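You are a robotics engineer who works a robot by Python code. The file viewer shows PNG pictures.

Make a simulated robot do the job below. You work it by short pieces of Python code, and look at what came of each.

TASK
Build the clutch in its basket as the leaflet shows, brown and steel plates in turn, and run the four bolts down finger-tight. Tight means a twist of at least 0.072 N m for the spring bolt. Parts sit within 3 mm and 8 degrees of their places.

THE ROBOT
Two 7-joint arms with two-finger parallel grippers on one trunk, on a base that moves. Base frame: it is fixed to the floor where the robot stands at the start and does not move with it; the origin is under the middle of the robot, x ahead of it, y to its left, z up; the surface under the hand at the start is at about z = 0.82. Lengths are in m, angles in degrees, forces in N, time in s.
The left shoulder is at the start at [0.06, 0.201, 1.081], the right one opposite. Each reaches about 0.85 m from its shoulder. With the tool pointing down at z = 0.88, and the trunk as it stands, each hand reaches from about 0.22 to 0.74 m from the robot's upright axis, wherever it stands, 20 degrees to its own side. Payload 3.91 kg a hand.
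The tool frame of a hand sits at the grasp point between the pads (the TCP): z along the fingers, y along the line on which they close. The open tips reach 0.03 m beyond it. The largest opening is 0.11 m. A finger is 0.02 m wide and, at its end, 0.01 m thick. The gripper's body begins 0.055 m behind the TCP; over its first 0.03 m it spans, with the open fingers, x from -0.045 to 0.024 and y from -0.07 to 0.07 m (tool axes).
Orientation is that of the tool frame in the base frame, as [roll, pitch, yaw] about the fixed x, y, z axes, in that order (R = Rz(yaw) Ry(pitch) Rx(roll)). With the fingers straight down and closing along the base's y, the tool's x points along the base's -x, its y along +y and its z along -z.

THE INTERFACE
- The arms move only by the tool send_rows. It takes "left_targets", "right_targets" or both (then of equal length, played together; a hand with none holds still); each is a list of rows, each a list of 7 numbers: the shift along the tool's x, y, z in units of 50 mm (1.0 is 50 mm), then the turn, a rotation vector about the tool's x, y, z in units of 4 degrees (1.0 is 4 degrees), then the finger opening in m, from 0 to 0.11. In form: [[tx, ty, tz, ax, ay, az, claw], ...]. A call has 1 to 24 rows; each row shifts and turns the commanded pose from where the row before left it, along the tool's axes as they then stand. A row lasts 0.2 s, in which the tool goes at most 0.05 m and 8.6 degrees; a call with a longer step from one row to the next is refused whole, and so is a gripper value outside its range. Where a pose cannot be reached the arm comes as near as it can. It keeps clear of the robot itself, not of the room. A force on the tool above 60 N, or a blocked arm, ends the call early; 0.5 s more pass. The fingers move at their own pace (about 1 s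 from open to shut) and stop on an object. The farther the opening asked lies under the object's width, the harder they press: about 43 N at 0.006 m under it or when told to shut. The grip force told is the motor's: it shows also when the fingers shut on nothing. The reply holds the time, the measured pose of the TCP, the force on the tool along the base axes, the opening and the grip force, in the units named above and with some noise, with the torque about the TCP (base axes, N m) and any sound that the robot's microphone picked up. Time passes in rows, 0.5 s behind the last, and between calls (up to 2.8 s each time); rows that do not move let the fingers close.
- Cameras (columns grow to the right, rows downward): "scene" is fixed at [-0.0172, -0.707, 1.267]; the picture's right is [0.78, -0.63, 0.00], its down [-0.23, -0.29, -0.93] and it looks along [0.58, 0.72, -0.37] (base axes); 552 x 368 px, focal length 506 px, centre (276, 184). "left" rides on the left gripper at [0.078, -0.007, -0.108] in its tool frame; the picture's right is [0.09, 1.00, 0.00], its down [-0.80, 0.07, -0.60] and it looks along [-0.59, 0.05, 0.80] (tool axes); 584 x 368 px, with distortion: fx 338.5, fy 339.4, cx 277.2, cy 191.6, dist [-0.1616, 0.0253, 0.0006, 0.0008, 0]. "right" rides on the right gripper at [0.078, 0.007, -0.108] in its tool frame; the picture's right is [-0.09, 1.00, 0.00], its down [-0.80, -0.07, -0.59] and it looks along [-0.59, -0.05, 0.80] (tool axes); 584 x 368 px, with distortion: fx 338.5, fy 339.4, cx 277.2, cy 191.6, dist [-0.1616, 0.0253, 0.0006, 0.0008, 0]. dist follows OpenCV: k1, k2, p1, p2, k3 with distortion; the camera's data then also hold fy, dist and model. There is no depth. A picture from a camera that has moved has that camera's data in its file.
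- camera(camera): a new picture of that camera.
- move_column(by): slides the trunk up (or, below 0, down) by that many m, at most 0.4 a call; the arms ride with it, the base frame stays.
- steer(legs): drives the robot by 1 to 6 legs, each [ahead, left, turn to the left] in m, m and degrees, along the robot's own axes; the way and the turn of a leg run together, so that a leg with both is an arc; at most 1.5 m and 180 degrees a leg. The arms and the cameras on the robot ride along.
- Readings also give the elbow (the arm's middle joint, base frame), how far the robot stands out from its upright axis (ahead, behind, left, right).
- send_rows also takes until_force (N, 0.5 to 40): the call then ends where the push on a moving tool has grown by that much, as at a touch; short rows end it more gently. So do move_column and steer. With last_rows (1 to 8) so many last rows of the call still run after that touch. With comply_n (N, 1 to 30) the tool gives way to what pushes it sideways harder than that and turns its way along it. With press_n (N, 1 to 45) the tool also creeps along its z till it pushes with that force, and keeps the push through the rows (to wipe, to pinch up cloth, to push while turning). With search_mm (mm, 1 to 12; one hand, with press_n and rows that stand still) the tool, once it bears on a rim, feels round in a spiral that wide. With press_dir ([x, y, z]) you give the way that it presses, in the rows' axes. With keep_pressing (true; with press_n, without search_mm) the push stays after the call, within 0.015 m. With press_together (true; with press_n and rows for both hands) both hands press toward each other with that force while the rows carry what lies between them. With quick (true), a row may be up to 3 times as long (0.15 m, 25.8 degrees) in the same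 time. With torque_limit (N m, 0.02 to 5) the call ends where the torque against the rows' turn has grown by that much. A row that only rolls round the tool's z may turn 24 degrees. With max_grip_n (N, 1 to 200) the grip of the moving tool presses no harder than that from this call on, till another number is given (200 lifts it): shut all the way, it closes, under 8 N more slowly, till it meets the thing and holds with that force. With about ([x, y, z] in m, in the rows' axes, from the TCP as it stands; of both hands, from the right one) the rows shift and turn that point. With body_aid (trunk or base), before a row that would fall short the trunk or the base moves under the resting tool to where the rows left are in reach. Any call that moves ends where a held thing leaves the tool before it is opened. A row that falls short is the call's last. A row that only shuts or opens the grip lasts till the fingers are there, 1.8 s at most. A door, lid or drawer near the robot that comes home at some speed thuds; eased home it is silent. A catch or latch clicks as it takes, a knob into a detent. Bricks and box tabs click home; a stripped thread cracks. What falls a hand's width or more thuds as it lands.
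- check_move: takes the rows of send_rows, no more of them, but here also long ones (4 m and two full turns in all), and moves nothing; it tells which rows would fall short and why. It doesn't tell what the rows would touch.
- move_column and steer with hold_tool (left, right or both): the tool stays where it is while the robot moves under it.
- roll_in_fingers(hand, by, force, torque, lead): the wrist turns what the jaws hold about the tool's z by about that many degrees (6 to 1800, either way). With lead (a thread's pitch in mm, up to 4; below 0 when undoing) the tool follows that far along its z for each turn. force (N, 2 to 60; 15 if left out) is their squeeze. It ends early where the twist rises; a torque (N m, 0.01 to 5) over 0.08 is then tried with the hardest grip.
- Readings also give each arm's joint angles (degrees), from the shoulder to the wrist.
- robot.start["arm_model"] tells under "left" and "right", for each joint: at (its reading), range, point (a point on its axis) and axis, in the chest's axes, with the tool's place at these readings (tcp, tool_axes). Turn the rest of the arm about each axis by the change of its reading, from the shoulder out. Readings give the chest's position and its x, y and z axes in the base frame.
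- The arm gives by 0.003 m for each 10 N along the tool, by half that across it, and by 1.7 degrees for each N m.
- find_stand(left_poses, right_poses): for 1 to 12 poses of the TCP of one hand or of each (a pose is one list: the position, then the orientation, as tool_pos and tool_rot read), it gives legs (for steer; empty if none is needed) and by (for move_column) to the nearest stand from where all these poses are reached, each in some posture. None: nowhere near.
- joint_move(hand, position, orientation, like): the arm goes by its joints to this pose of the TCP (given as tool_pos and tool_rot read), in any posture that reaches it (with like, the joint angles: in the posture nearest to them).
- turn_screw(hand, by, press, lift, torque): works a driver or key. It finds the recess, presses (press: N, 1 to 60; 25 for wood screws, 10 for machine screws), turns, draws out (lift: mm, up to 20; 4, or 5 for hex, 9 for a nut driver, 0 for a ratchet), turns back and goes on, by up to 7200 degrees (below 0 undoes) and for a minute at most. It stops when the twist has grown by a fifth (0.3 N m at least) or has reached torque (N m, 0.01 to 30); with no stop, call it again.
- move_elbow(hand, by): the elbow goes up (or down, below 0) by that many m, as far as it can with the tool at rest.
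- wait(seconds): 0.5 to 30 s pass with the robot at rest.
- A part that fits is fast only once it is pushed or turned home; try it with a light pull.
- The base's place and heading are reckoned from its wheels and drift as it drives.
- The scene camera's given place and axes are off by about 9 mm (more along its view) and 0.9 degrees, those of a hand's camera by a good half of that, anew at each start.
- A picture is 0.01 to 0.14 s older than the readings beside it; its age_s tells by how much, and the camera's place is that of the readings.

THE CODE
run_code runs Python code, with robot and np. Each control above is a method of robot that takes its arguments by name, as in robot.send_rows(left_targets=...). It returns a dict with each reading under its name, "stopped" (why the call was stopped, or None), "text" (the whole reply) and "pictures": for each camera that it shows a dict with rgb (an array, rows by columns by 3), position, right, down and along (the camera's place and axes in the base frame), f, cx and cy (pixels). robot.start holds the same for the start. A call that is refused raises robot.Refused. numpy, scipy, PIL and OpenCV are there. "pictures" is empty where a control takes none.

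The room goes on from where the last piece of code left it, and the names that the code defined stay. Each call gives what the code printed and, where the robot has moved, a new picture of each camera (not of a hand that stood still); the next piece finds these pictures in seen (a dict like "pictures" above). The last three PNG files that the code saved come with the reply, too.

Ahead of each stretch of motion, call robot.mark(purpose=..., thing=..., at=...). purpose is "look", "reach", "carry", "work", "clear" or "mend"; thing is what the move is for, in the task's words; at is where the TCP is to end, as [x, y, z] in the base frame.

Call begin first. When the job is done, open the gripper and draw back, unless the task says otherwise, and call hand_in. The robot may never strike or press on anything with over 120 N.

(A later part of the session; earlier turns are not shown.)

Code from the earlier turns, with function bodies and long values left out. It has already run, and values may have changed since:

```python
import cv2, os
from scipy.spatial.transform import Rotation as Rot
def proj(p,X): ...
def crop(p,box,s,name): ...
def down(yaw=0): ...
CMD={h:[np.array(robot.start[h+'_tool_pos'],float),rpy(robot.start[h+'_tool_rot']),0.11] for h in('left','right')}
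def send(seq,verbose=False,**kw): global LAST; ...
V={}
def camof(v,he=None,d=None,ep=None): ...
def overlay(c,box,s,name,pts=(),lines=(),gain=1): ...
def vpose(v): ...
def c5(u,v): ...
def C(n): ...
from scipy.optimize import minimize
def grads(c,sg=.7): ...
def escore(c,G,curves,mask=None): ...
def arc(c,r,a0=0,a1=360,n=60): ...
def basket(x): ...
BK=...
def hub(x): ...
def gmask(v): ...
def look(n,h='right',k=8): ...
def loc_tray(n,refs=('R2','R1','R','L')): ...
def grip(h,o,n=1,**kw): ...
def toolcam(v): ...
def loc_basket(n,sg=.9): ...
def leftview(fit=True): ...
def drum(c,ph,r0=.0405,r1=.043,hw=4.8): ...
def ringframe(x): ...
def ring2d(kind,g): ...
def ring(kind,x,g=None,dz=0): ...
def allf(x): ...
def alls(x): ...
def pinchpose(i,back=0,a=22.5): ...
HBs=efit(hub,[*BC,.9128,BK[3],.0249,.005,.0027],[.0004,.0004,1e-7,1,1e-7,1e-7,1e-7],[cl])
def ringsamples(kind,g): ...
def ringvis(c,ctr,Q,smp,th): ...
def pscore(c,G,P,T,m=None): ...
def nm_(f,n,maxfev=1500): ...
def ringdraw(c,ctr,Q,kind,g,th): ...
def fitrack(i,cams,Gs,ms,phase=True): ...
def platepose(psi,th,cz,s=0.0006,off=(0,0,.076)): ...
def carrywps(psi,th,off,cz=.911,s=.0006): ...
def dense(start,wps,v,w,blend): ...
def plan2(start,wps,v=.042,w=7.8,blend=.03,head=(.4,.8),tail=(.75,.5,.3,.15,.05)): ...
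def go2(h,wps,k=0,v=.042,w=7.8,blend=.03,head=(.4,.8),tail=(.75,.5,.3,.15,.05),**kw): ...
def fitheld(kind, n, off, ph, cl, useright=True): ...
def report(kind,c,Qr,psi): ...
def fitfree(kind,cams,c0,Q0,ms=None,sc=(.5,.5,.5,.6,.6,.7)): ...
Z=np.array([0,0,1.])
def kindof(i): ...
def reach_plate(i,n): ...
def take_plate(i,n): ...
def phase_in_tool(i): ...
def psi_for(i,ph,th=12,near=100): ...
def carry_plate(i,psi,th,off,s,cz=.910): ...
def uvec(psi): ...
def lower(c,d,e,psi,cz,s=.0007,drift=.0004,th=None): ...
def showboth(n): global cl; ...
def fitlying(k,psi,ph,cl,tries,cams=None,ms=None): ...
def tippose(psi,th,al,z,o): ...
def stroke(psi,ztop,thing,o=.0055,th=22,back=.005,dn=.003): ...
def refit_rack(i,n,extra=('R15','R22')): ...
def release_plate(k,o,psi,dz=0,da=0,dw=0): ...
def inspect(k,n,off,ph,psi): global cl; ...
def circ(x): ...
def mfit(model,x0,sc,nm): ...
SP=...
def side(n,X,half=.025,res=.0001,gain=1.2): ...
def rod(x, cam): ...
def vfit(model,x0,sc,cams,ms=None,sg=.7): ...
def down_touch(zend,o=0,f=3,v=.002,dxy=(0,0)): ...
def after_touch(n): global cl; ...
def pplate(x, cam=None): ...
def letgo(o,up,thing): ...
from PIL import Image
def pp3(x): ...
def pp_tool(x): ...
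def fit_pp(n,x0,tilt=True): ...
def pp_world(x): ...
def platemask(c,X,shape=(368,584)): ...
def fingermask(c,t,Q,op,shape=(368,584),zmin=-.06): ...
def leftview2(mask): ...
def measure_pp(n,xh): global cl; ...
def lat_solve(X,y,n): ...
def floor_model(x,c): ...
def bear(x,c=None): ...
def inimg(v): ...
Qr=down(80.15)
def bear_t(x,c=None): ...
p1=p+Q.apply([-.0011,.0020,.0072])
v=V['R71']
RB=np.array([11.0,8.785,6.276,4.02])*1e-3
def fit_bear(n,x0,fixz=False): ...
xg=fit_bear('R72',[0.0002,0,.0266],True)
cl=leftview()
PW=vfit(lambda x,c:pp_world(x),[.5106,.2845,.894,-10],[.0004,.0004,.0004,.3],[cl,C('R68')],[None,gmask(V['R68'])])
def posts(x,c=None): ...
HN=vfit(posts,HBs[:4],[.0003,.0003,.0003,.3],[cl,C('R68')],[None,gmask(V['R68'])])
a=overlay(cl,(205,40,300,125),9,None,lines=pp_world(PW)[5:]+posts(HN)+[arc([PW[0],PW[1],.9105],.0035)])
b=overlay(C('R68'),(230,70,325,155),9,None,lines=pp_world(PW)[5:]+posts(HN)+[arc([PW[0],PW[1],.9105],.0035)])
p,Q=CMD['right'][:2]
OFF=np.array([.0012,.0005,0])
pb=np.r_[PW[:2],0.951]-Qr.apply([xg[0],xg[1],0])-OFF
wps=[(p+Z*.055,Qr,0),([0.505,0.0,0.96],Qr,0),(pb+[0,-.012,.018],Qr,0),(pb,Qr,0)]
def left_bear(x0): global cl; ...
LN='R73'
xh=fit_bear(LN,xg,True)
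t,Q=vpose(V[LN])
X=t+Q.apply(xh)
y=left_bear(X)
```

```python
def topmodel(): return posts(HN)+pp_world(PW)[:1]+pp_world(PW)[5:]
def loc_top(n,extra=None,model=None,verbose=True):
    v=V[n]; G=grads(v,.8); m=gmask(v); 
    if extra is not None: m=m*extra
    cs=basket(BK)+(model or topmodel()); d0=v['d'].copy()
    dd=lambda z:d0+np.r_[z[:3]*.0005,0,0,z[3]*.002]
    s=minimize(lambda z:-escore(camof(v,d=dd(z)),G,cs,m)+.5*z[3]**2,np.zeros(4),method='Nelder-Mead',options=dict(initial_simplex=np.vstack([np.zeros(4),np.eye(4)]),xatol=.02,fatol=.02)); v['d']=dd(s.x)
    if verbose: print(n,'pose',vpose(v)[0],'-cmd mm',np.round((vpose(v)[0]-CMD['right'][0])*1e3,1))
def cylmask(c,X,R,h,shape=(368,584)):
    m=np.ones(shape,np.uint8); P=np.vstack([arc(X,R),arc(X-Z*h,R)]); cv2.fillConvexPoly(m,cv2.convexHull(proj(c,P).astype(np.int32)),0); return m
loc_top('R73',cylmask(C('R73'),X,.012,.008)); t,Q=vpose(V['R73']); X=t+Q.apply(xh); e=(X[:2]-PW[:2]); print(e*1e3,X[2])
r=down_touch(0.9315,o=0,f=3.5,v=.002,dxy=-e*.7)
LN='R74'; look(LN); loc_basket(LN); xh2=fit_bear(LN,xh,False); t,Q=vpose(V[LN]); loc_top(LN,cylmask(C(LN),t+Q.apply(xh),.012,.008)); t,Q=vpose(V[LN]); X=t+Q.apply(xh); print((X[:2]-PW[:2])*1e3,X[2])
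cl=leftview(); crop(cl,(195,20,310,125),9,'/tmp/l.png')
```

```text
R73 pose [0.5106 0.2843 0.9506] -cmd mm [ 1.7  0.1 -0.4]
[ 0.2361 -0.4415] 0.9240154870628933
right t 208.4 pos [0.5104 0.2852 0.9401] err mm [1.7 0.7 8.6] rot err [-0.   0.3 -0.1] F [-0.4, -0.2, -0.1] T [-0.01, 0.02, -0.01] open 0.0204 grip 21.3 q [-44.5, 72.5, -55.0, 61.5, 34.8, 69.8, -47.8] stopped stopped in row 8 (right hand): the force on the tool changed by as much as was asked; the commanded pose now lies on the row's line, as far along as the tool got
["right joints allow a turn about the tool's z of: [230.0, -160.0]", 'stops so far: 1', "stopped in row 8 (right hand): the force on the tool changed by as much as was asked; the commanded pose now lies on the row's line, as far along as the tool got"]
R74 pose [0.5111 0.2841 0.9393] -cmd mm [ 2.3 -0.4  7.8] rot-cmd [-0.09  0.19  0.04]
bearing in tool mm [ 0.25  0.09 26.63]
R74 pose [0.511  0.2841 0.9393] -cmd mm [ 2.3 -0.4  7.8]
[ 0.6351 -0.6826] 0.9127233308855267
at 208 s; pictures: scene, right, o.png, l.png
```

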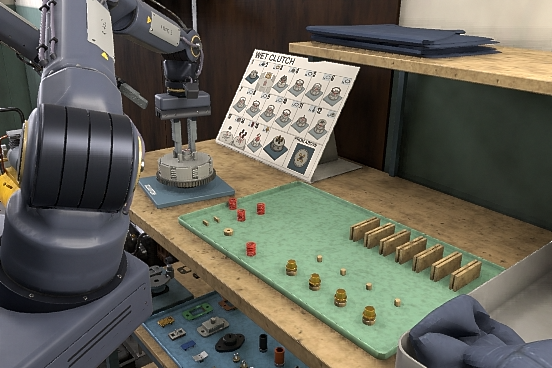

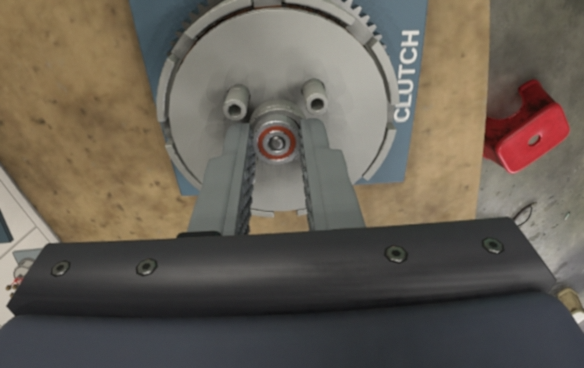

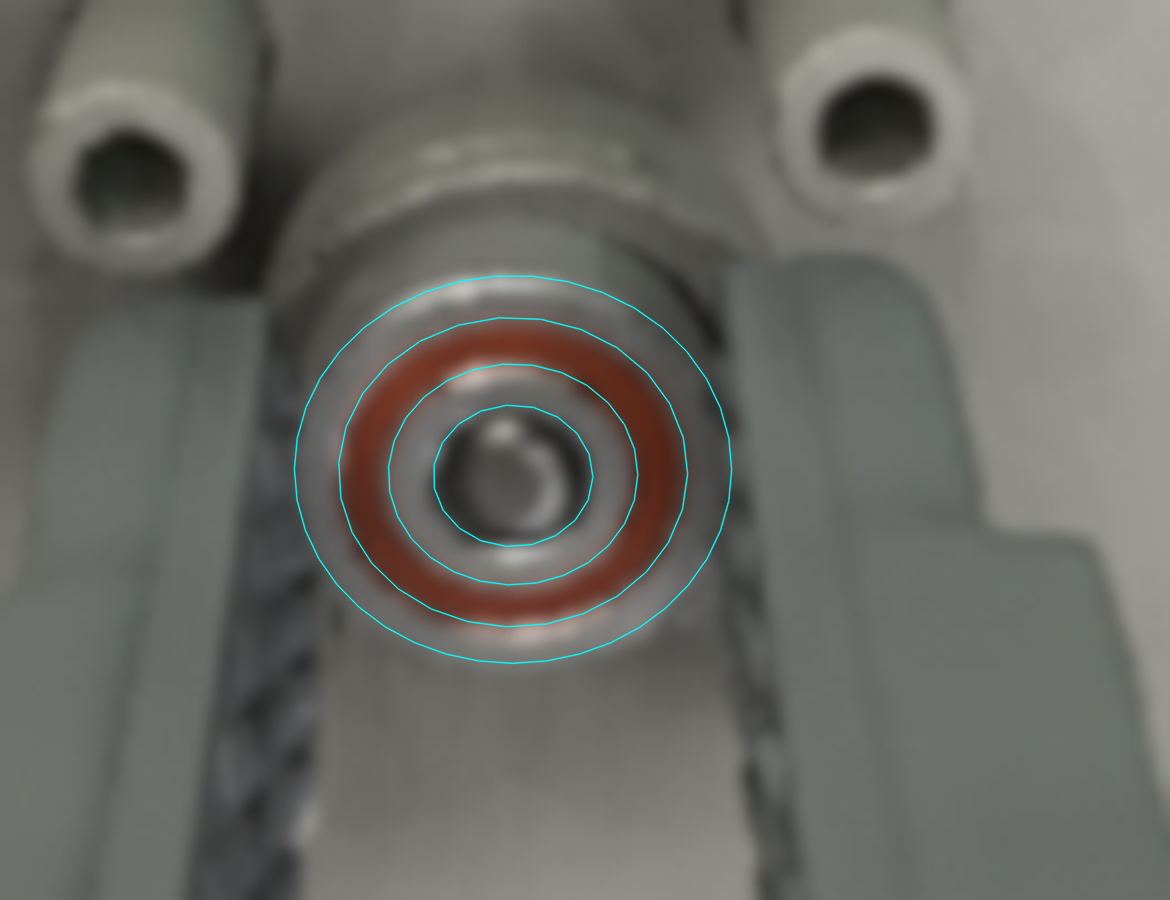

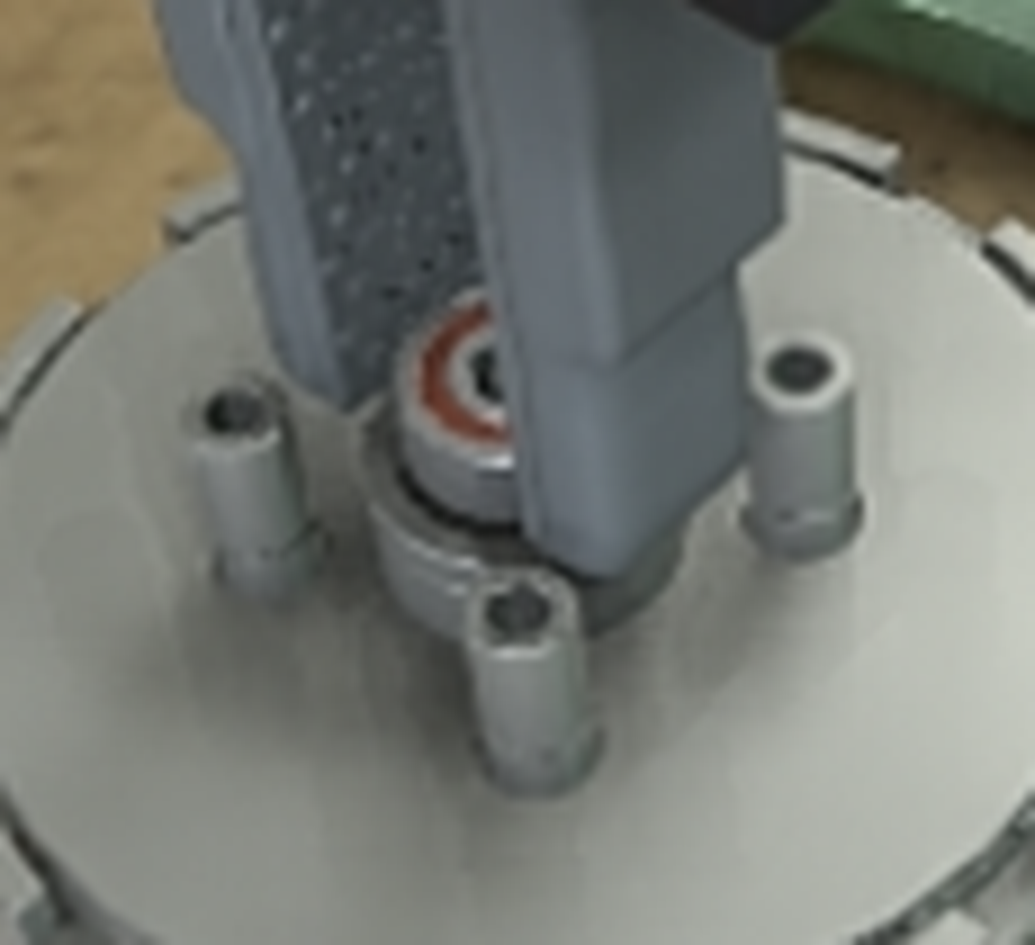

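```python
t,Q=vpose(V['R74']); CMD['right'][0][2]=t[2]
p,Q=CMD['right'][:2]; p1=p+[-.0006,.0005,0]
seq=[(p1,Q,0),(p1-Z*.0005,Q,0)]+[(np.r_[p1[:2],z],Q,0) for z in np.arange(p[2]-.0018,0.932,-.0013)]
r=send({'right':seq},until_force=5)
LN='R75'; look(LN); loc_basket(LN); xh2=fit_bear(LN,xh,False); t,Q=vpose(V[LN]); loc_top(LN,cylmask(C(LN),t+Q.apply(xh),.012,.008)); t,Q=vpose(V[LN]); X=t+Q.apply(xh); print((X[:2]-PW[:2])*1e3,X[2])
cl=leftview(); crop(cl,(195,20,310,125),9,'/tmp/l.png')
```

```text
right t 209.9 pos [0.5111 0.2856 0.9403] err mm [3.  0.6 8. ] rot err [-0.2  0.2 -0.1] F [-0.7, -0.8, -1.1] T [0.0, 0.0, 0.0] open 0.0204 grip 20.6 q [-44.5, 72.6, -54.8, 61.1, 34.6, 69.9, -47.6] stopped stopped in row 5 (right hand): the force on the tool changed by as much as was asked; the commanded pose now lies on the row's line, as far along as the tool got
["right joints allow a turn about the tool's z of: [230.0, -160.0]", 'stops so far: 1', "stopped in row 5 (right hand): the force on the tool changed by as much as was asked; the commanded pose now lies on the row's line, as far along as the tool got"]
R75 pose [0.5105 0.2855 0.9392] -cmd mm [2.3 0.6 6.9] rot-cmd [-0.09  0.05  0.12]
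bearing in tool mm [ 0.2   0.08 26.69]
R75 pose [0.5105 0.2856 0.9392] -cmd mm [2.4 0.7 6.9]
[0.1735 0.8652] 0.9126034502162694
at 210 s; pictures: scene, o.png, l.png
```

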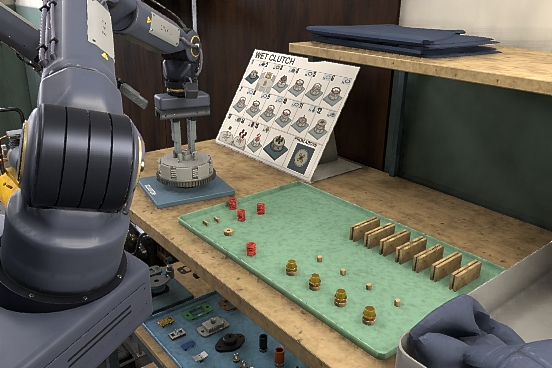

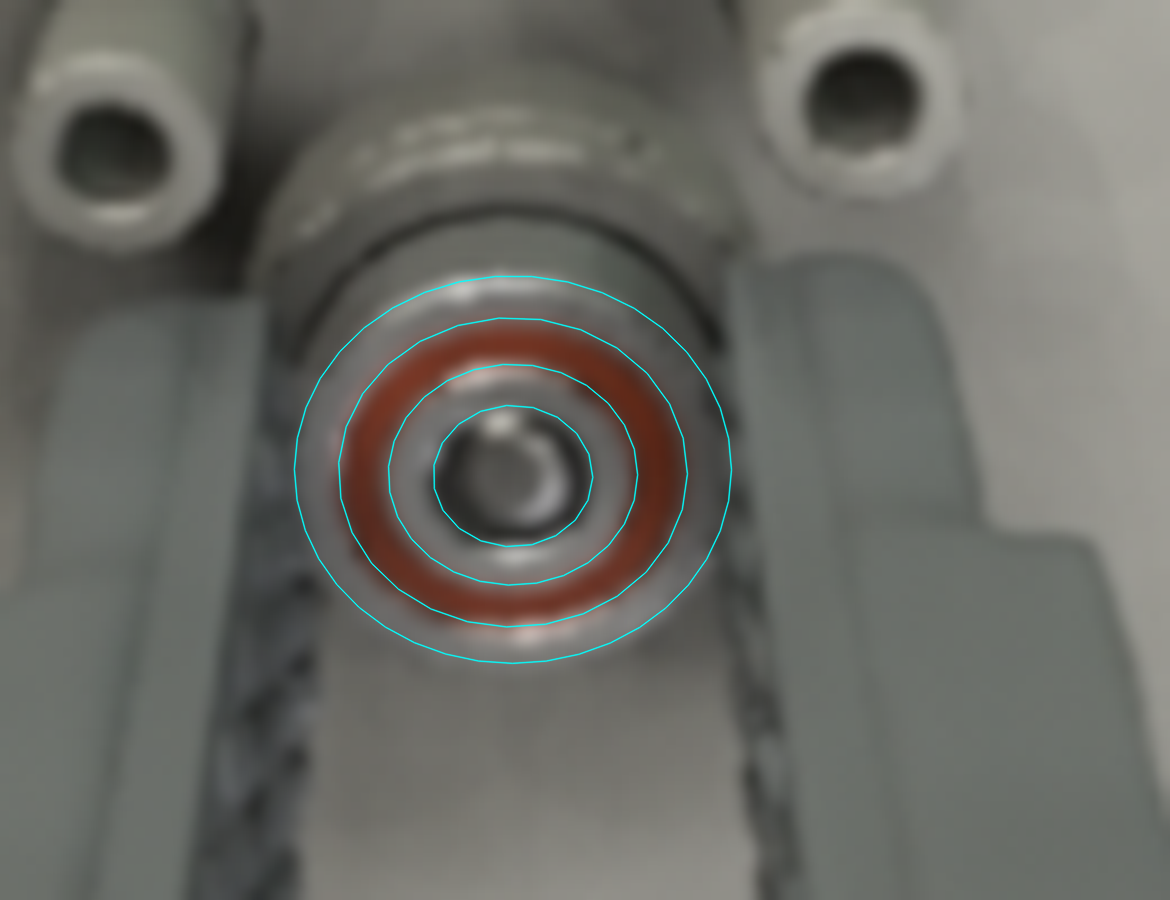

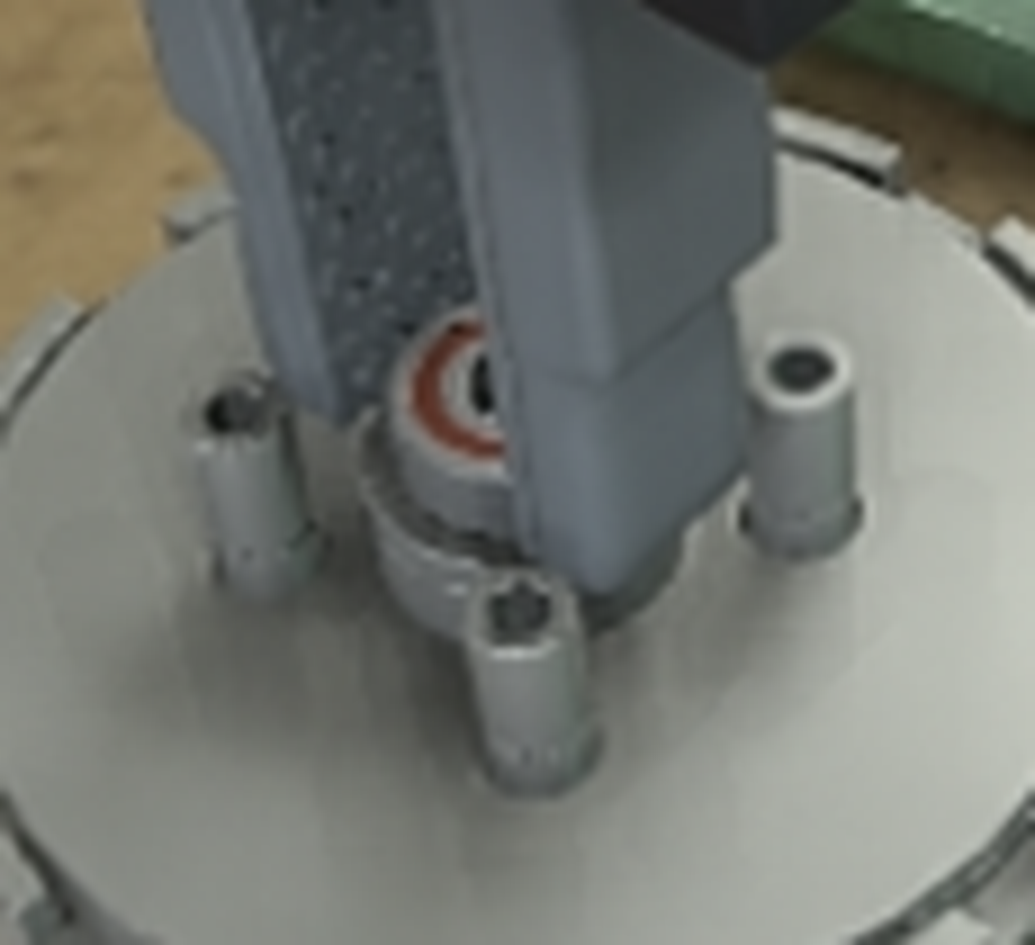

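```python
t,Q=vpose(V['R75']); CMD['right'][0][2]=t[2]
p,Q=CMD['right'][:2]; d=np.array([-.0002,-.0011,0])
seq=[(p+d*s,Q,0) for s in(0,.2,.4,.6,.8,1,1,1,1)]
robot.mark(purpose='work',thing='bearing',at=[.5102,.2845,.9352])
r=send({'right':seq},press_n=4,verbose=True)
def bear_look(n):
    global cl,X
    look(n); loc_basket(n); fit_bear(n,xh,False); t,Q=vpose(V[n]); loc_top(n,cylmask(C(n),t+Q.apply(xh),.012,.008)); t,Q=vpose(V[n]); X=t+Q.apply(xh); print((X[:2]-PW[:2])*1e3,X[2])
    cl=leftview(); crop(cl,(195,20,310,125),9,'/tmp/l.png')
bear_look('R76')
```

```text
right t 211.9 pos [0.5102 0.2843 0.9365] err mm [ 2.3  0.4 -2.7] rot err [ 0.   0.2 -0. ] F [0.2, 1.0, 3.2] T [0.02, -0.01, -0.02] open 0.0204 grip 20.9 q [-44.4, 72.6, -54.6, 61.6, 34.7, 69.2, -47.7] stopped None
t: 211.9
left_tool_pos: [0.4119, 0.3929, 1.0087]
left_tool_rot: [-167.3, -58.2, -71.6]
left_force: [-0.5, -0.3, 0.4]
left_mean force: [-0.21, -0.06, 0.15]
left_wrist_torque: [0.02, 0.01, -0.04]
left_opening: 0.11
left_grasp_force: 0.2
left_joint angles: [13.5, 43.7, 5.1, 81.0, 39.3, 65.6, 54.9]
left_elbow: [0.0797, 0.4349, 1.2911]
right_tool_pos: [0.5102, 0.2843, 0.9365]
right_tool_rot: [179.8, 0.0, -99.9]
right_force: [0.2, 1.0, 3.2]
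right_mean force: [0.7, 0.95, 3.48]
right_wrist_torque: [0.02, -0.01, -0.02]
right_opening: 0.0204
right_grasp_force: 20.9
right_joint angles: [-44.4, 72.6, -54.6, 61.6, 34.7, 69.2, -47.7]
right_elbow: [0.2645, 0.125, 1.2538]
right joints allow a turn about the tool's z of: [230.0, -160.0]
trunk travel left (down, up): [-0.526, 0.064]
robot x, y, heading: [0.0044, 0.0002, 30.3]
stands out: [0.643, 0.287, 0.404, 0.298]
chest position: [0.0022, 0.0023, 1.0815]
chest axes: [[0.8632, 0.5049, -0.0024], [-0.5049, 0.8632, -0.0011], [0.0015, 0.0021, 1.0]]
stops so far: 1
R76 pose [0.5104 0.2852 0.9362] -cmd mm [ 2.5  1.3 -3. ] rot-cmd [0.05 0.04 0.03]
bearing in tool mm [ 0.53 -0.05 26.04]
R76 pose [0.5104 0.2852 0.9362] -cmd mm [ 2.5  1.3 -3. ]
[0.0828 0.4786] 0.9096367970785092
at 212 s; pictures: scene, right, o.png, l.png
```

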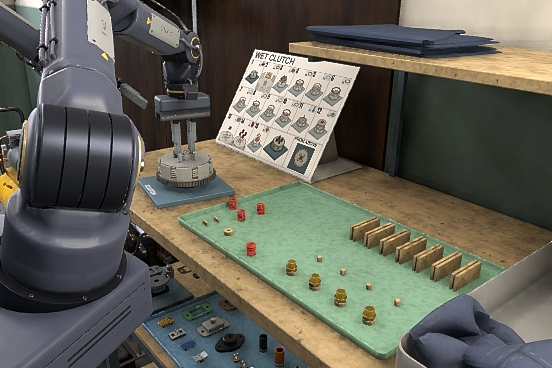

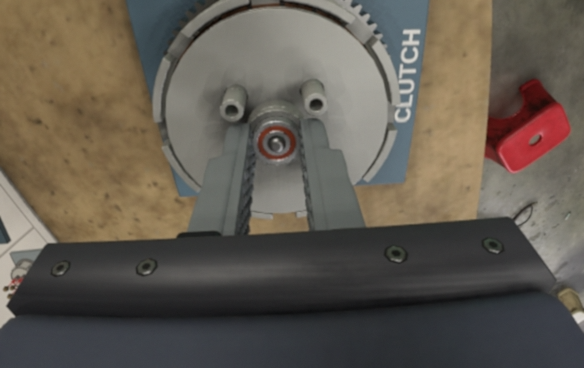

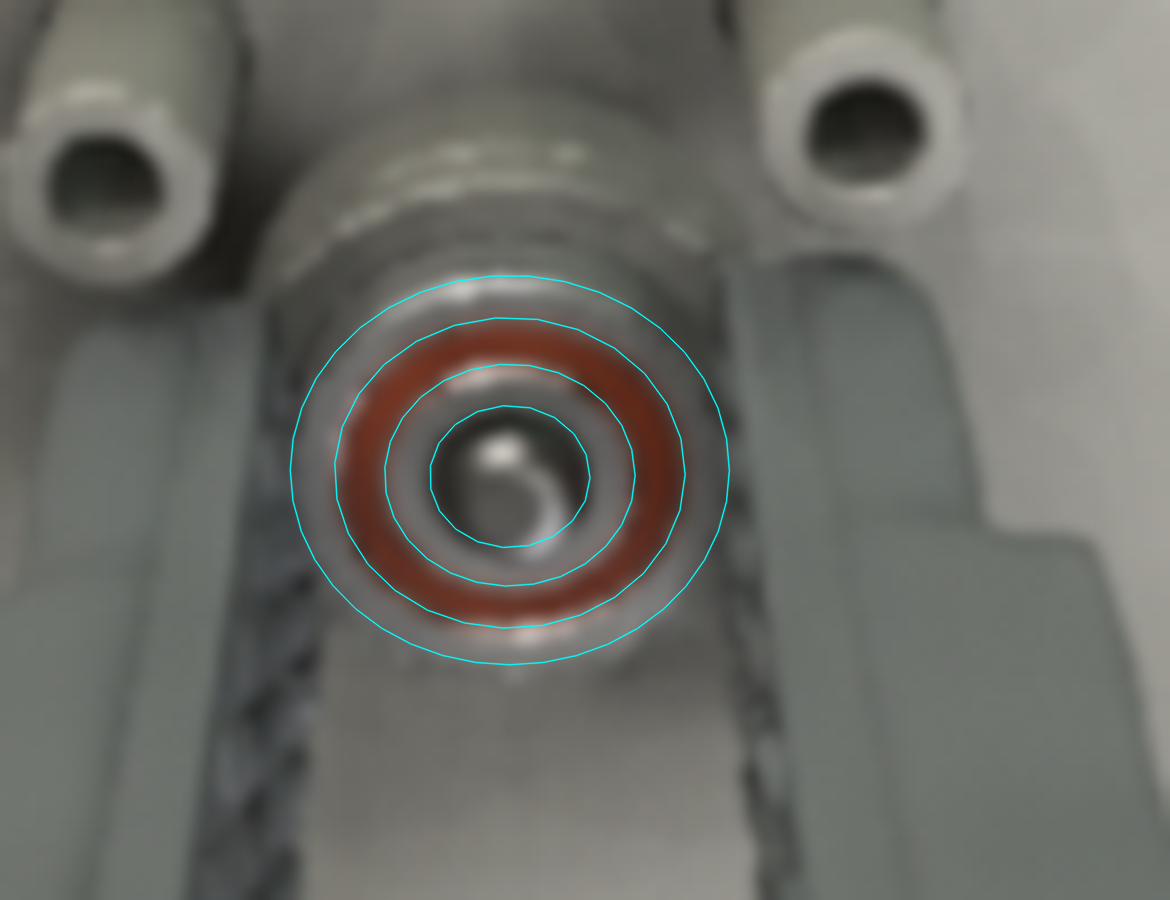

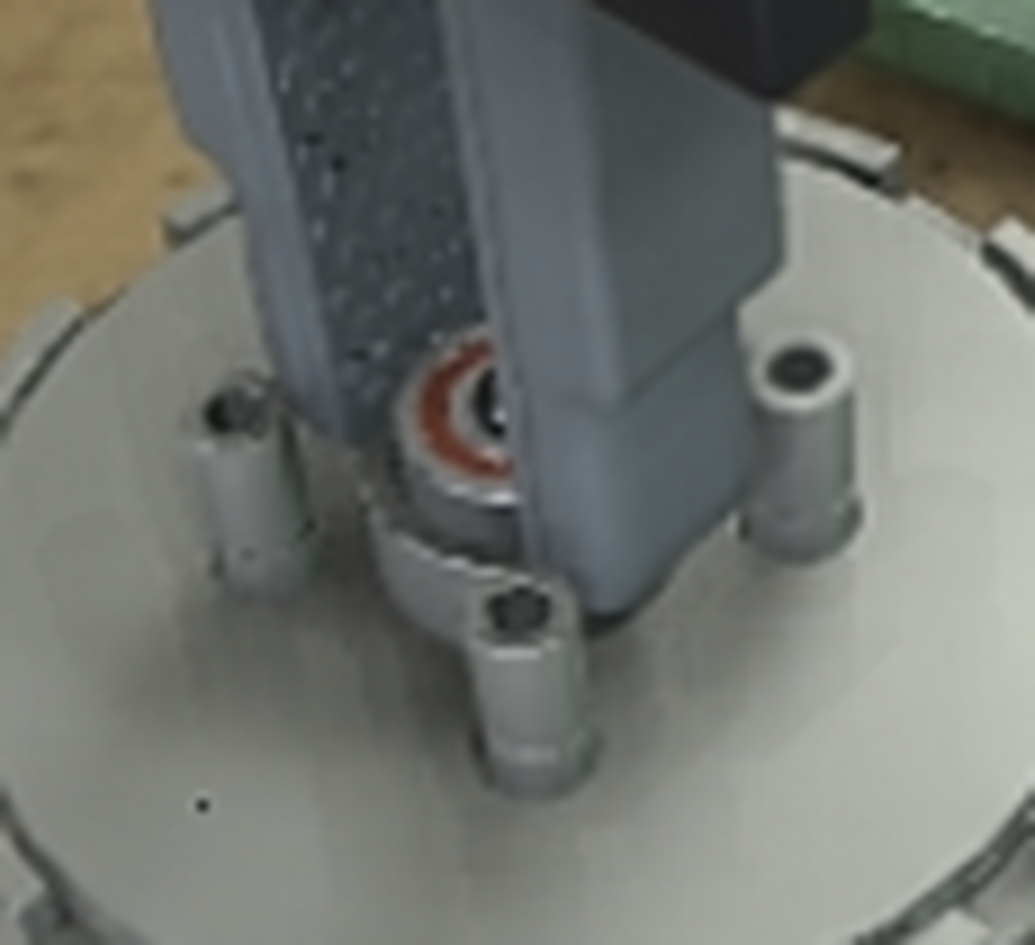

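```python
print(SP)
def spr(x,c=None): return [arc(x[:3],x[3],n=30),arc(x[:3],x[4],n=24)]
def visible(X,names):
    out=[]
    for n in names:
        c=C(n); d=(X-c['position'])@c['along']
        if d<=0.03: continue
        u=proj(c,arc(X,.010,n=9)); m=gmask(V[n]); H,W=m.shape
        if (u[:,0]>3).all() and (u[:,0]<W-4).all() and (u[:,1]>3).all() and (u[:,1]<H-4).all() and m[u[:,1].astype(int),u[:,0].astype(int)].all():
            if np.degrees(np.arccos(d/np.linalg.norm(X-c['position'])))<50: out.append((round(d,3),n))
    return sorted(out)
RN=[n for n in V if n[0]=='R']
for s in SP:
    X=np.r_[s[:2],.843]; print(np.round(X,4),visible(X,RN)[:10])
```

```text
[array([ 0.4479, -0.0588,  0.8429,  0.0086,  0.0054]), array([0.5144, 0.0666, 0.8393, 0.0089, 0.0052]), array([0.5643, 0.0678, 0.8444, 0.0065, 0.0064]), array([0.5304, 0.123 , 0.843 , 0.0083, 0.0054])]
[ 0.4479 -0.0588  0.843 ] [(np.float64(0.202), 'R2'), (np.float64(0.404), 'R1'), (np.float64(0.448), 'R')]
[0.5144 0.0666 0.843 ] [(np.float64(0.123), 'R60'), (np.float64(0.473), 'R1'), (np.float64(0.484), 'R')]
[0.5643 0.0678 0.843 ] [(np.float64(0.132), 'R60'), (np.float64(0.145), 'R62'), (np.float64(0.146), 'R61'), (np.float64(0.284), 'R2'), (np.float64(0.5), 'R1'), (np.float64(0.513), 'R')]
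[0.5304 0.123  0.843 ] [(np.float64(0.158), 'R60'), (np.float64(0.202), 'R59'), (np.float64(0.491), 'R'), (np.float64(0.496), 'R1')]
at 212 s; pictures: none, as the robot has not moved
```

```python
# re-localise R61 on the plate and tray first
v=V['R61']; v['d']=np.zeros(6); loc_tray('R61',refs=('R60','R59','R2'))
views=[['R2','R1','R','L'],['R60','R1','R'],['R60','R61','R2'],['R60','R59']]
ims=[]; SP2=[]
for s,ns in zip(SP,views):
    x=vfit(spr,[s[0],s[1],.8432,.0085,.0055],[.0006,.0006,.0005,.0002,.0002],[C(n) for n in ns],[gmask(V[n]) for n in ns]); print(np.round(x*1e3,1)); SP2.append(x)
    c=C(ns[0]); u=proj(c,x[None,:3])[0].astype(int); ims.append(overlay(c,(u[0]-40,u[1]-45,u[0]+40,u[1]+35),6,None,lines=spr(x)+[arc(np.r_[x[:2],.8232],.0085)]))
Image.fromarray(np.hstack(ims)).save('/tmp/o.png')
```

```text
R61 16 res 0.37 pose [0.6638 0.0387 0.8611] -cmd mm [ 155.8 -245.2  -78.1] rot-cmd [ 0.12 -0.06 -3.5 ]
[447.9 -58.8 842.6   8.7   5.4]
[514.6  66.4 843.8   8.2   5.5]
[563.9  68.4 842.9   8.5   5.6]
[530.9 123.3 842.7   8.5   5.5]
at 212 s; pictures: o.png
```

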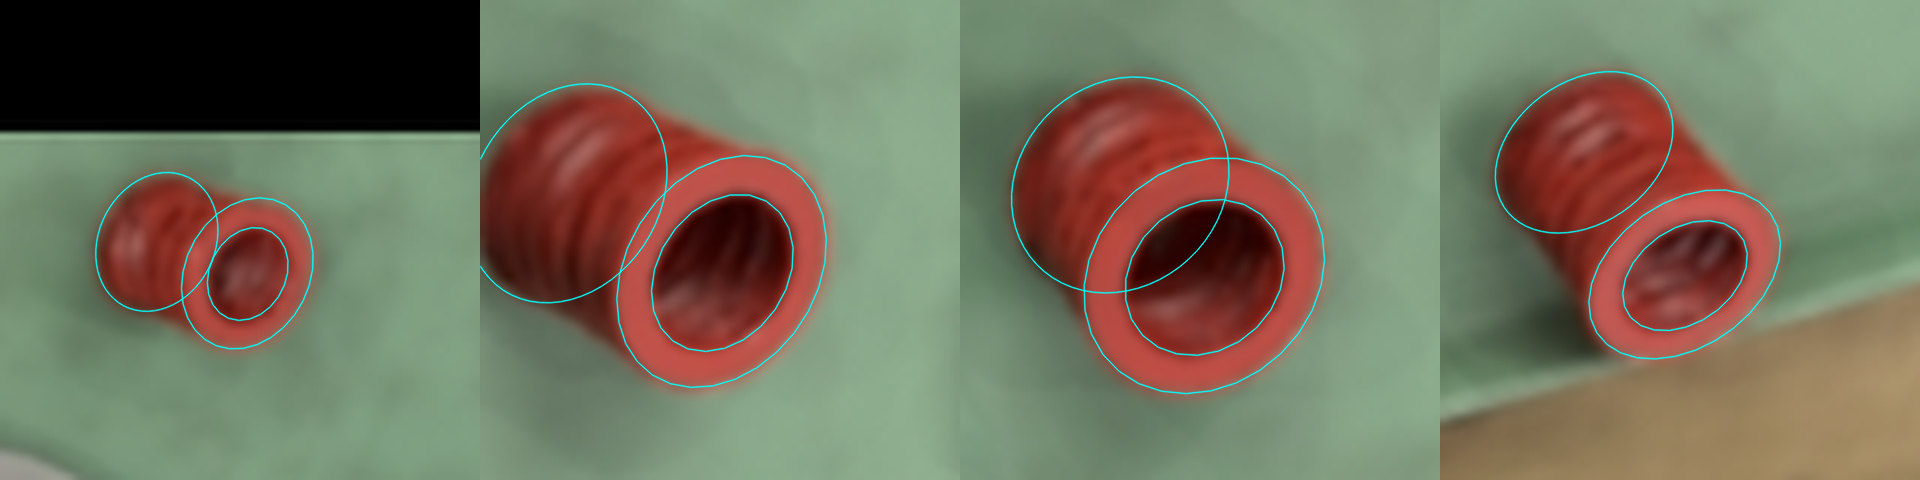

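```python
SP=[np.array(x[:2]) for x in SP2]; ZS=.8430; RS=(.0085,.0055)
t,Q=vpose(V['R76']); CMD['right'][0][2]=t[2]-.001
OFF=np.array([.0018,.0005,0])
def spr_t(x,c=None): return [arc(x[:3],RS[0],n=36),arc(x[:3],RS[1],n=28)]
def fit_spring(n,x0,fixz=True):
    v=V[n]; tc=toolcam(v); m=gmask(v); G=grads(v,.9)
    best=max(([x0[0]+a,x0[1]+b,x0[2]] for a in np.arange(-.003,.0031,.0005) for b in np.arange(-.003,.0031,.0005)),key=lambda x:escore(tc,G,spr_t(np.array(x)),m))
    x=vfit(spr_t,best,[.0003,.0003,0 if fixz else .0006],[tc],[m]); print('spring in tool mm',np.round(x*1e3,2))
    overlay(tc,(220,85,340,190),8,'/tmp/o.png',lines=spr_t(x)+[arc(x+[0,0,.0198],RS[0])]); return x
def release(o,thing,up=.018):
    p,Q=CMD['right'][:2]; robot.mark(purpose='clear',thing=thing,at=list(p+Z*up))
    return send({'right':[(p,Q,o),(p,Q,o),(p+Z*up*.12,Q,o),(p+Z*up*.5,Q,o),(p+Z*up,Q,o)]})
def reach_spring(i,yaw,n,o=.031):
    p,Q=CMD['right'][:2]; Qs=down(yaw); pg=np.r_[SP[i],ZS+.0225]-OFF
    d=pg-p; d[2]=0; d/=np.linalg.norm(d)
    robot.mark(purpose='reach',thing='spring',at=list(pg))
    wps=[(np.r_[p[:2]+d[:2]*.05,0.964],None,o),(pg+Z*.055,Qs,o),(pg,Qs,o)]
    wps[0]=(wps[0][0],Q*Rot.from_rotvec((Q.inv()*Qs).as_rotvec()*.25),o)
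    r=go2('right',wps,k=0,v=.04,blend=.025,head=(.35,.75),tail=(.75,.5,.33,.2,.1,.04))
    look(n); loc_tray(n,refs=('R60','R59','R2')); t,Q=vpose(V[n]); return fit_spring(n,[0,0,t[2]-ZS])
r=release(.031,'bearing')
cl=leftview(); crop(cl,(195,20,310,125),9,'/tmp/l.png'); look('R77')
if not r['stopped']: xs=reach_spring(3,92,'R78')
```

```text
right t 213.7 pos [0.5107 0.2837 0.953 ] err mm [ 2.8 -0.2 -0.2] rot err [ 0.   0.2 -0. ] F [1.0, -0.5, 0.6] T [0.01, 0.04, -0.01] open 0.0306 grip 0.0 q [-44.8, 71.2, -54.9, 61.0, 33.7, 71.0, -47.2] stopped None
["right joints allow a turn about the tool's z of: [230.0, -160.0]", 'stops so far: 1']
right t 216.1 pos [0.5325 0.1232 0.8655] err mm [3.4 0.4 0. ] rot err [ 0.1  0.3 -0.2] F [0.4, 0.5, 0.2] T [0.02, 0.02, -0.01] open 0.0306 grip 0.0 q [-35.4, 62.9, -50.4, 89.6, 33.3, 46.8, -80.6] stopped None
["right joints allow a turn about the tool's z of: [270.0, -150.0]", 'stops so far: 1']
R78 35 res 0.77 pose [0.5328 0.1224 0.8648] -cmd mm [ 3.7 -0.4 -0.7] rot-cmd [ 0.16  0.25 -0.05]
spring in tool mm [-0.28  1.8  21.78]
at 216 s; pictures: scene, right, l.png, o.png
```

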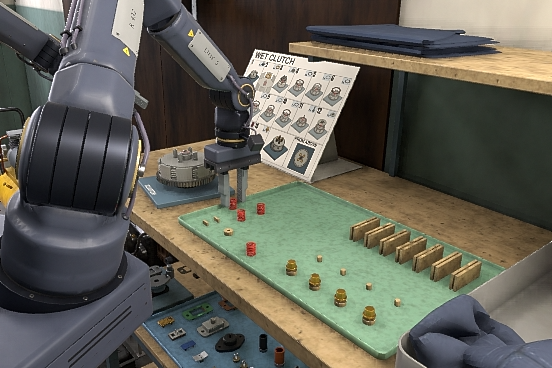

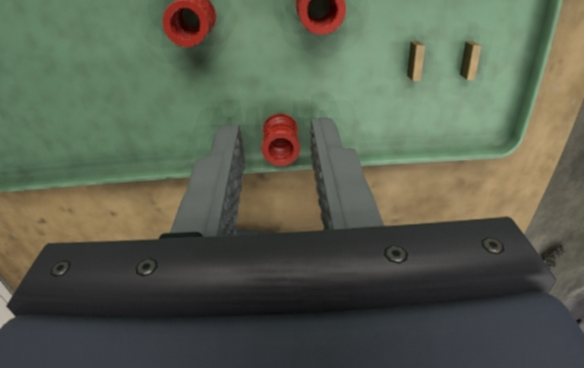

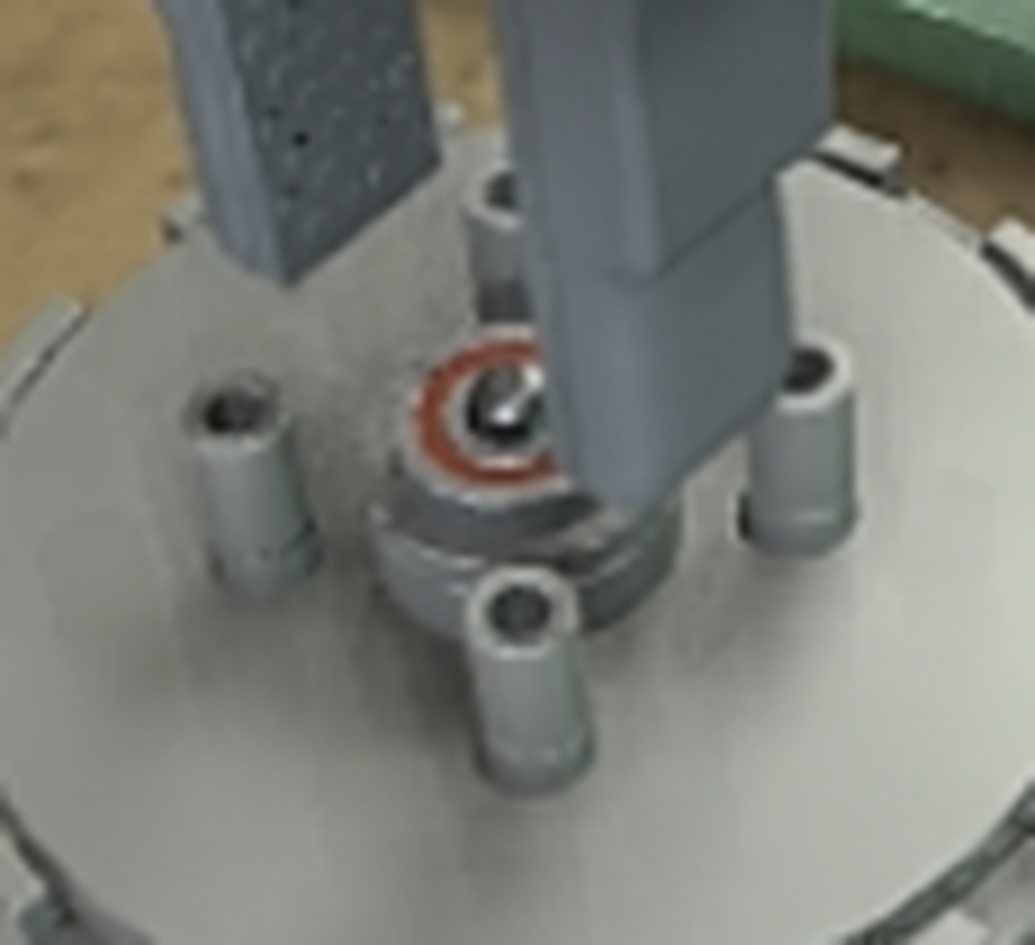

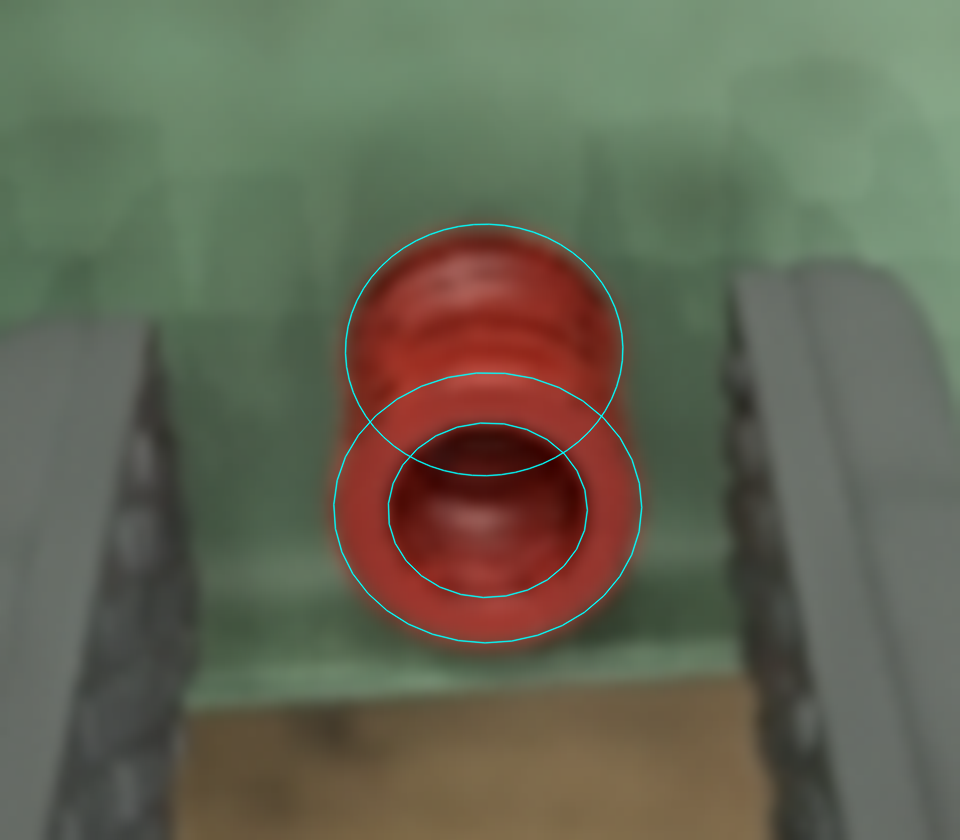

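```python
OFF=np.array([.0026,.0002,0])
POST={a:np.r_[HN[:2]+.02495*np.array([np.cos(np.radians(HN[3]+45+90*k)),np.sin(np.radians(HN[3]+45+90*k))]),.9125] for k,a in enumerate((35,125,215,305))}
print(POST)
def grip_part(x,f,thr=.0006):
    p,Q,o=CMD['right']; d=np.array([x[0] if abs(x[0])>.001 else 0,x[1] if abs(x[1])>thr else 0,0])*.85
    if np.any(d):
        p1=p+Q.apply(d); return send({'right':[(p1,Q,o),(p1,Q,0)]},max_grip_n=f)
    return grip('right',0.0,max_grip_n=f)
def carry_spring(a,yaw,xg,n):
    p,Q=CMD['right'][:2]; Qs=down(yaw)
    pb=POST[a]+Z*(.0035+.0198+xg[2])-Qs.apply([xg[0],xg[1],0])-OFF
    d=pb-p; d[2]=0; L=np.linalg.norm(d); d/=L
    robot.mark(purpose='carry',thing='spring',at=list(pb))
    mid=lambda s:Q*Rot.from_rotvec((Q.inv()*Qs).as_rotvec()*s)
    wps=[(p+Z*.05,Q,0),(np.r_[pb[:2]-d[:2]*.07,0.970],mid(.75),0),(pb+Z*.014,Qs,0),(pb,Qs,0)]
    r=go2('right',wps,k=1,v=.04,blend=.025,head=(.15,.4,.75),tail=(.75,.5,.33,.2,.1,.04))
    return spring_look(n,a,xg)
def redmask(c):
    im=c['rgb'].astype(float); red=(im[...,0]>1.45*im[...,1])&(im[...,0]>1.45*im[...,2])&(im[...,0]>45)
    return (cv2.dilate(red.astype(np.uint8),np.ones((5,5),np.uint8))==0).astype(np.uint8)
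def topmodel(): return posts(HN)+pp_world(PW)[:1]+pp_world(PW)[5:6]+bear_t(np.r_[PW[:2],.9094,RB])
def spring_look(n,a,xg):
    global cl
    look(n); loc_basket(n); xh=fit_spring(n,xg); t,Q=vpose(V[n]); X=t+Q.apply(xh)
    loc_top(n,cylmask(C(n),X,.0095,.021)); t,Q=vpose(V[n]); X=t+Q.apply(xh); B=t+Q.apply(xh+[0,0,.0198])
    ml=fingermask(cl,t,Q,V[n]['op']); cl=leftview2(ml)
    print('spring bottom - post mm',np.round((B-POST[a])*1e3,2))
    u=proj(cl,POST[a][None])[0].astype(int)
    overlay(cl,(u[0]-45,u[1]-50,u[0]+45,u[1]+35),10,'/tmp/l.png',lines=[arc(X,RS[0]),arc(B,RS[0]),arc(POST[a],.005)])
    return xh,B-POST[a]
r=grip_part(xs,16)
look('R79'); xg=fit_spring('R79',[xs[0],0,xs[2]])
if r['right_opening']>.013: xh,e=carry_spring(305,125,xg,'R80')
```

```text
{35: array([0.5305, 0.2987, 0.9125]), 125: array([0.4958, 0.3048, 0.9125]), 215: array([0.4897, 0.27  , 0.9125]), 305: array([0.5244, 0.2639, 0.9125])}
right t 218.2 pos [0.5289 0.1231 0.8649] err mm [ 1.3  0.4 -0.6] rot err [-0.   0.2 -0.2] F [-0.2, -0.3, 2.8] T [-0.07, 0.02, 0.03] open 0.0154 grip 12.8 q [-35.7, 62.9, -50.4, 90.0, 33.2, 46.4, -80.4] stopped None
["right joints allow a turn about the tool's z of: [270.0, -150.0]", 'stops so far: 1']
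spring in tool mm [ 0.33 -0.39 21.78]
right t 220.9 pos [0.523  0.2647 0.9577] err mm [1.7 0.9 0.1] rot err [-0.1  0.  -0.1] F [0.3, 0.4, -0.1] T [0.0, -0.04, 0.01] open 0.0154 grip 12.9 q [-40.4, 65.5, -45.6, 63.3, 22.9, 67.8, -89.5] stopped None
["right joints allow a turn about the tool's z of: [280.0, -110.0]", 'stops so far: 1']
R80 pose [0.5232 0.2641 0.9579] -cmd mm [1.9 0.4 0.3] rot-cmd [-0.06  0.01  0.02]
spring in tool mm [-0.17 -0.24 21.78]
R80 pose [0.5229 0.264  0.9568] -cmd mm [ 1.7  0.2 -0.8]
left d mm [-0.35  0.62 -0.61]
spring bottom - post mm [-1.37  0.3   2.68]
at 221 s; pictures: scene, right, o.png, l.png
```

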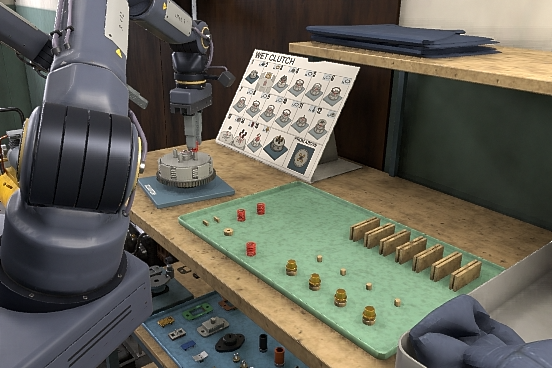

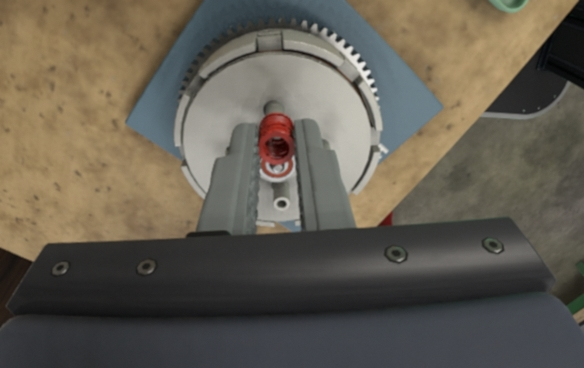

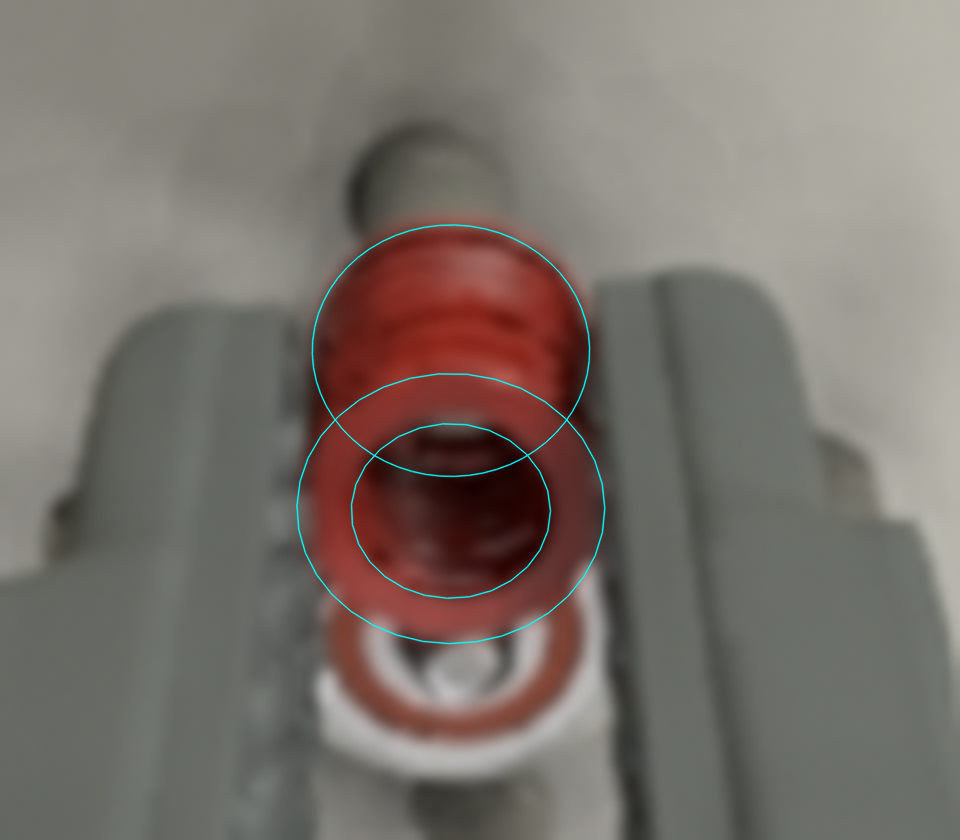

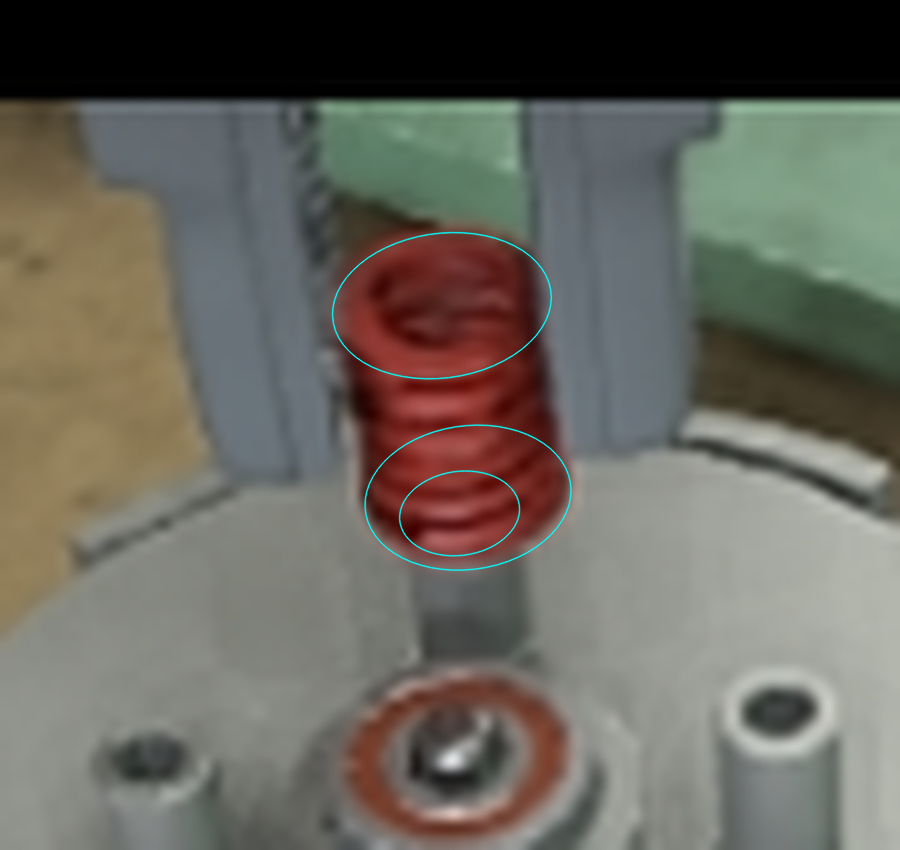

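```python
def lower(dxy,zend,f=3.5,v=.003,first=(.0006,.0016,.003,.0046)):
    p,Q,o=CMD['right']; d=np.r_[dxy[:2],0]
    seq=[(p+d*s-Z*z,Q,0) for s,z in zip((.7,1,1,1),first)]
    z0=p[2]-first[-1]; k=max(1,int(np.ceil((z0-zend)/v)))
    seq+=[(np.r_[(p+d)[:2],z],Q,0) for z in np.linspace(z0,zend,k+1)[1:]]
    return send({'right':seq},until_force=f)
r=lower(np.array([.0011,-.0001]),0.9325)
xh,e=spring_look('R81',305,xh)
```

```text
right t 223.8 pos [0.5248 0.2652 0.936 ] err mm [2.4 1.5 3.5] rot err [-0.2  0.1 -0.1] F [-0.4, 0.9, -0.4] T [-0.02, -0.07, 0.01] open 0.0154 grip 13.2 q [-39.2, 67.2, -44.4, 63.5, 23.1, 65.6, -89.6] stopped stopped in row 11 (right hand): the force on the tool changed by as much as was asked; the commanded pose now lies on the row's line, as far along as the tool got
["right joints allow a turn about the tool's z of: [280.0, -110.0]", 'stops so far: 1', "stopped in row 11 (right hand): the force on the tool changed by as much as was asked; the commanded pose now lies on the row's line, as far along as the tool got"]
R81 pose [0.525  0.2643 0.9358] -cmd mm [2.6 0.6 3.3] rot-cmd [-0.18  0.14 -0.12]
spring in tool mm [-0.12 -0.41 21.78]
R81 pose [0.5249 0.2641 0.9356] -cmd mm [2.5 0.5 3.1]
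left d mm [-0.28  0.52 -0.6 ]
spring bottom - post mm [  0.65   0.41 -18.44]
at 224 s; pictures: scene, right, o.png, l.png
```

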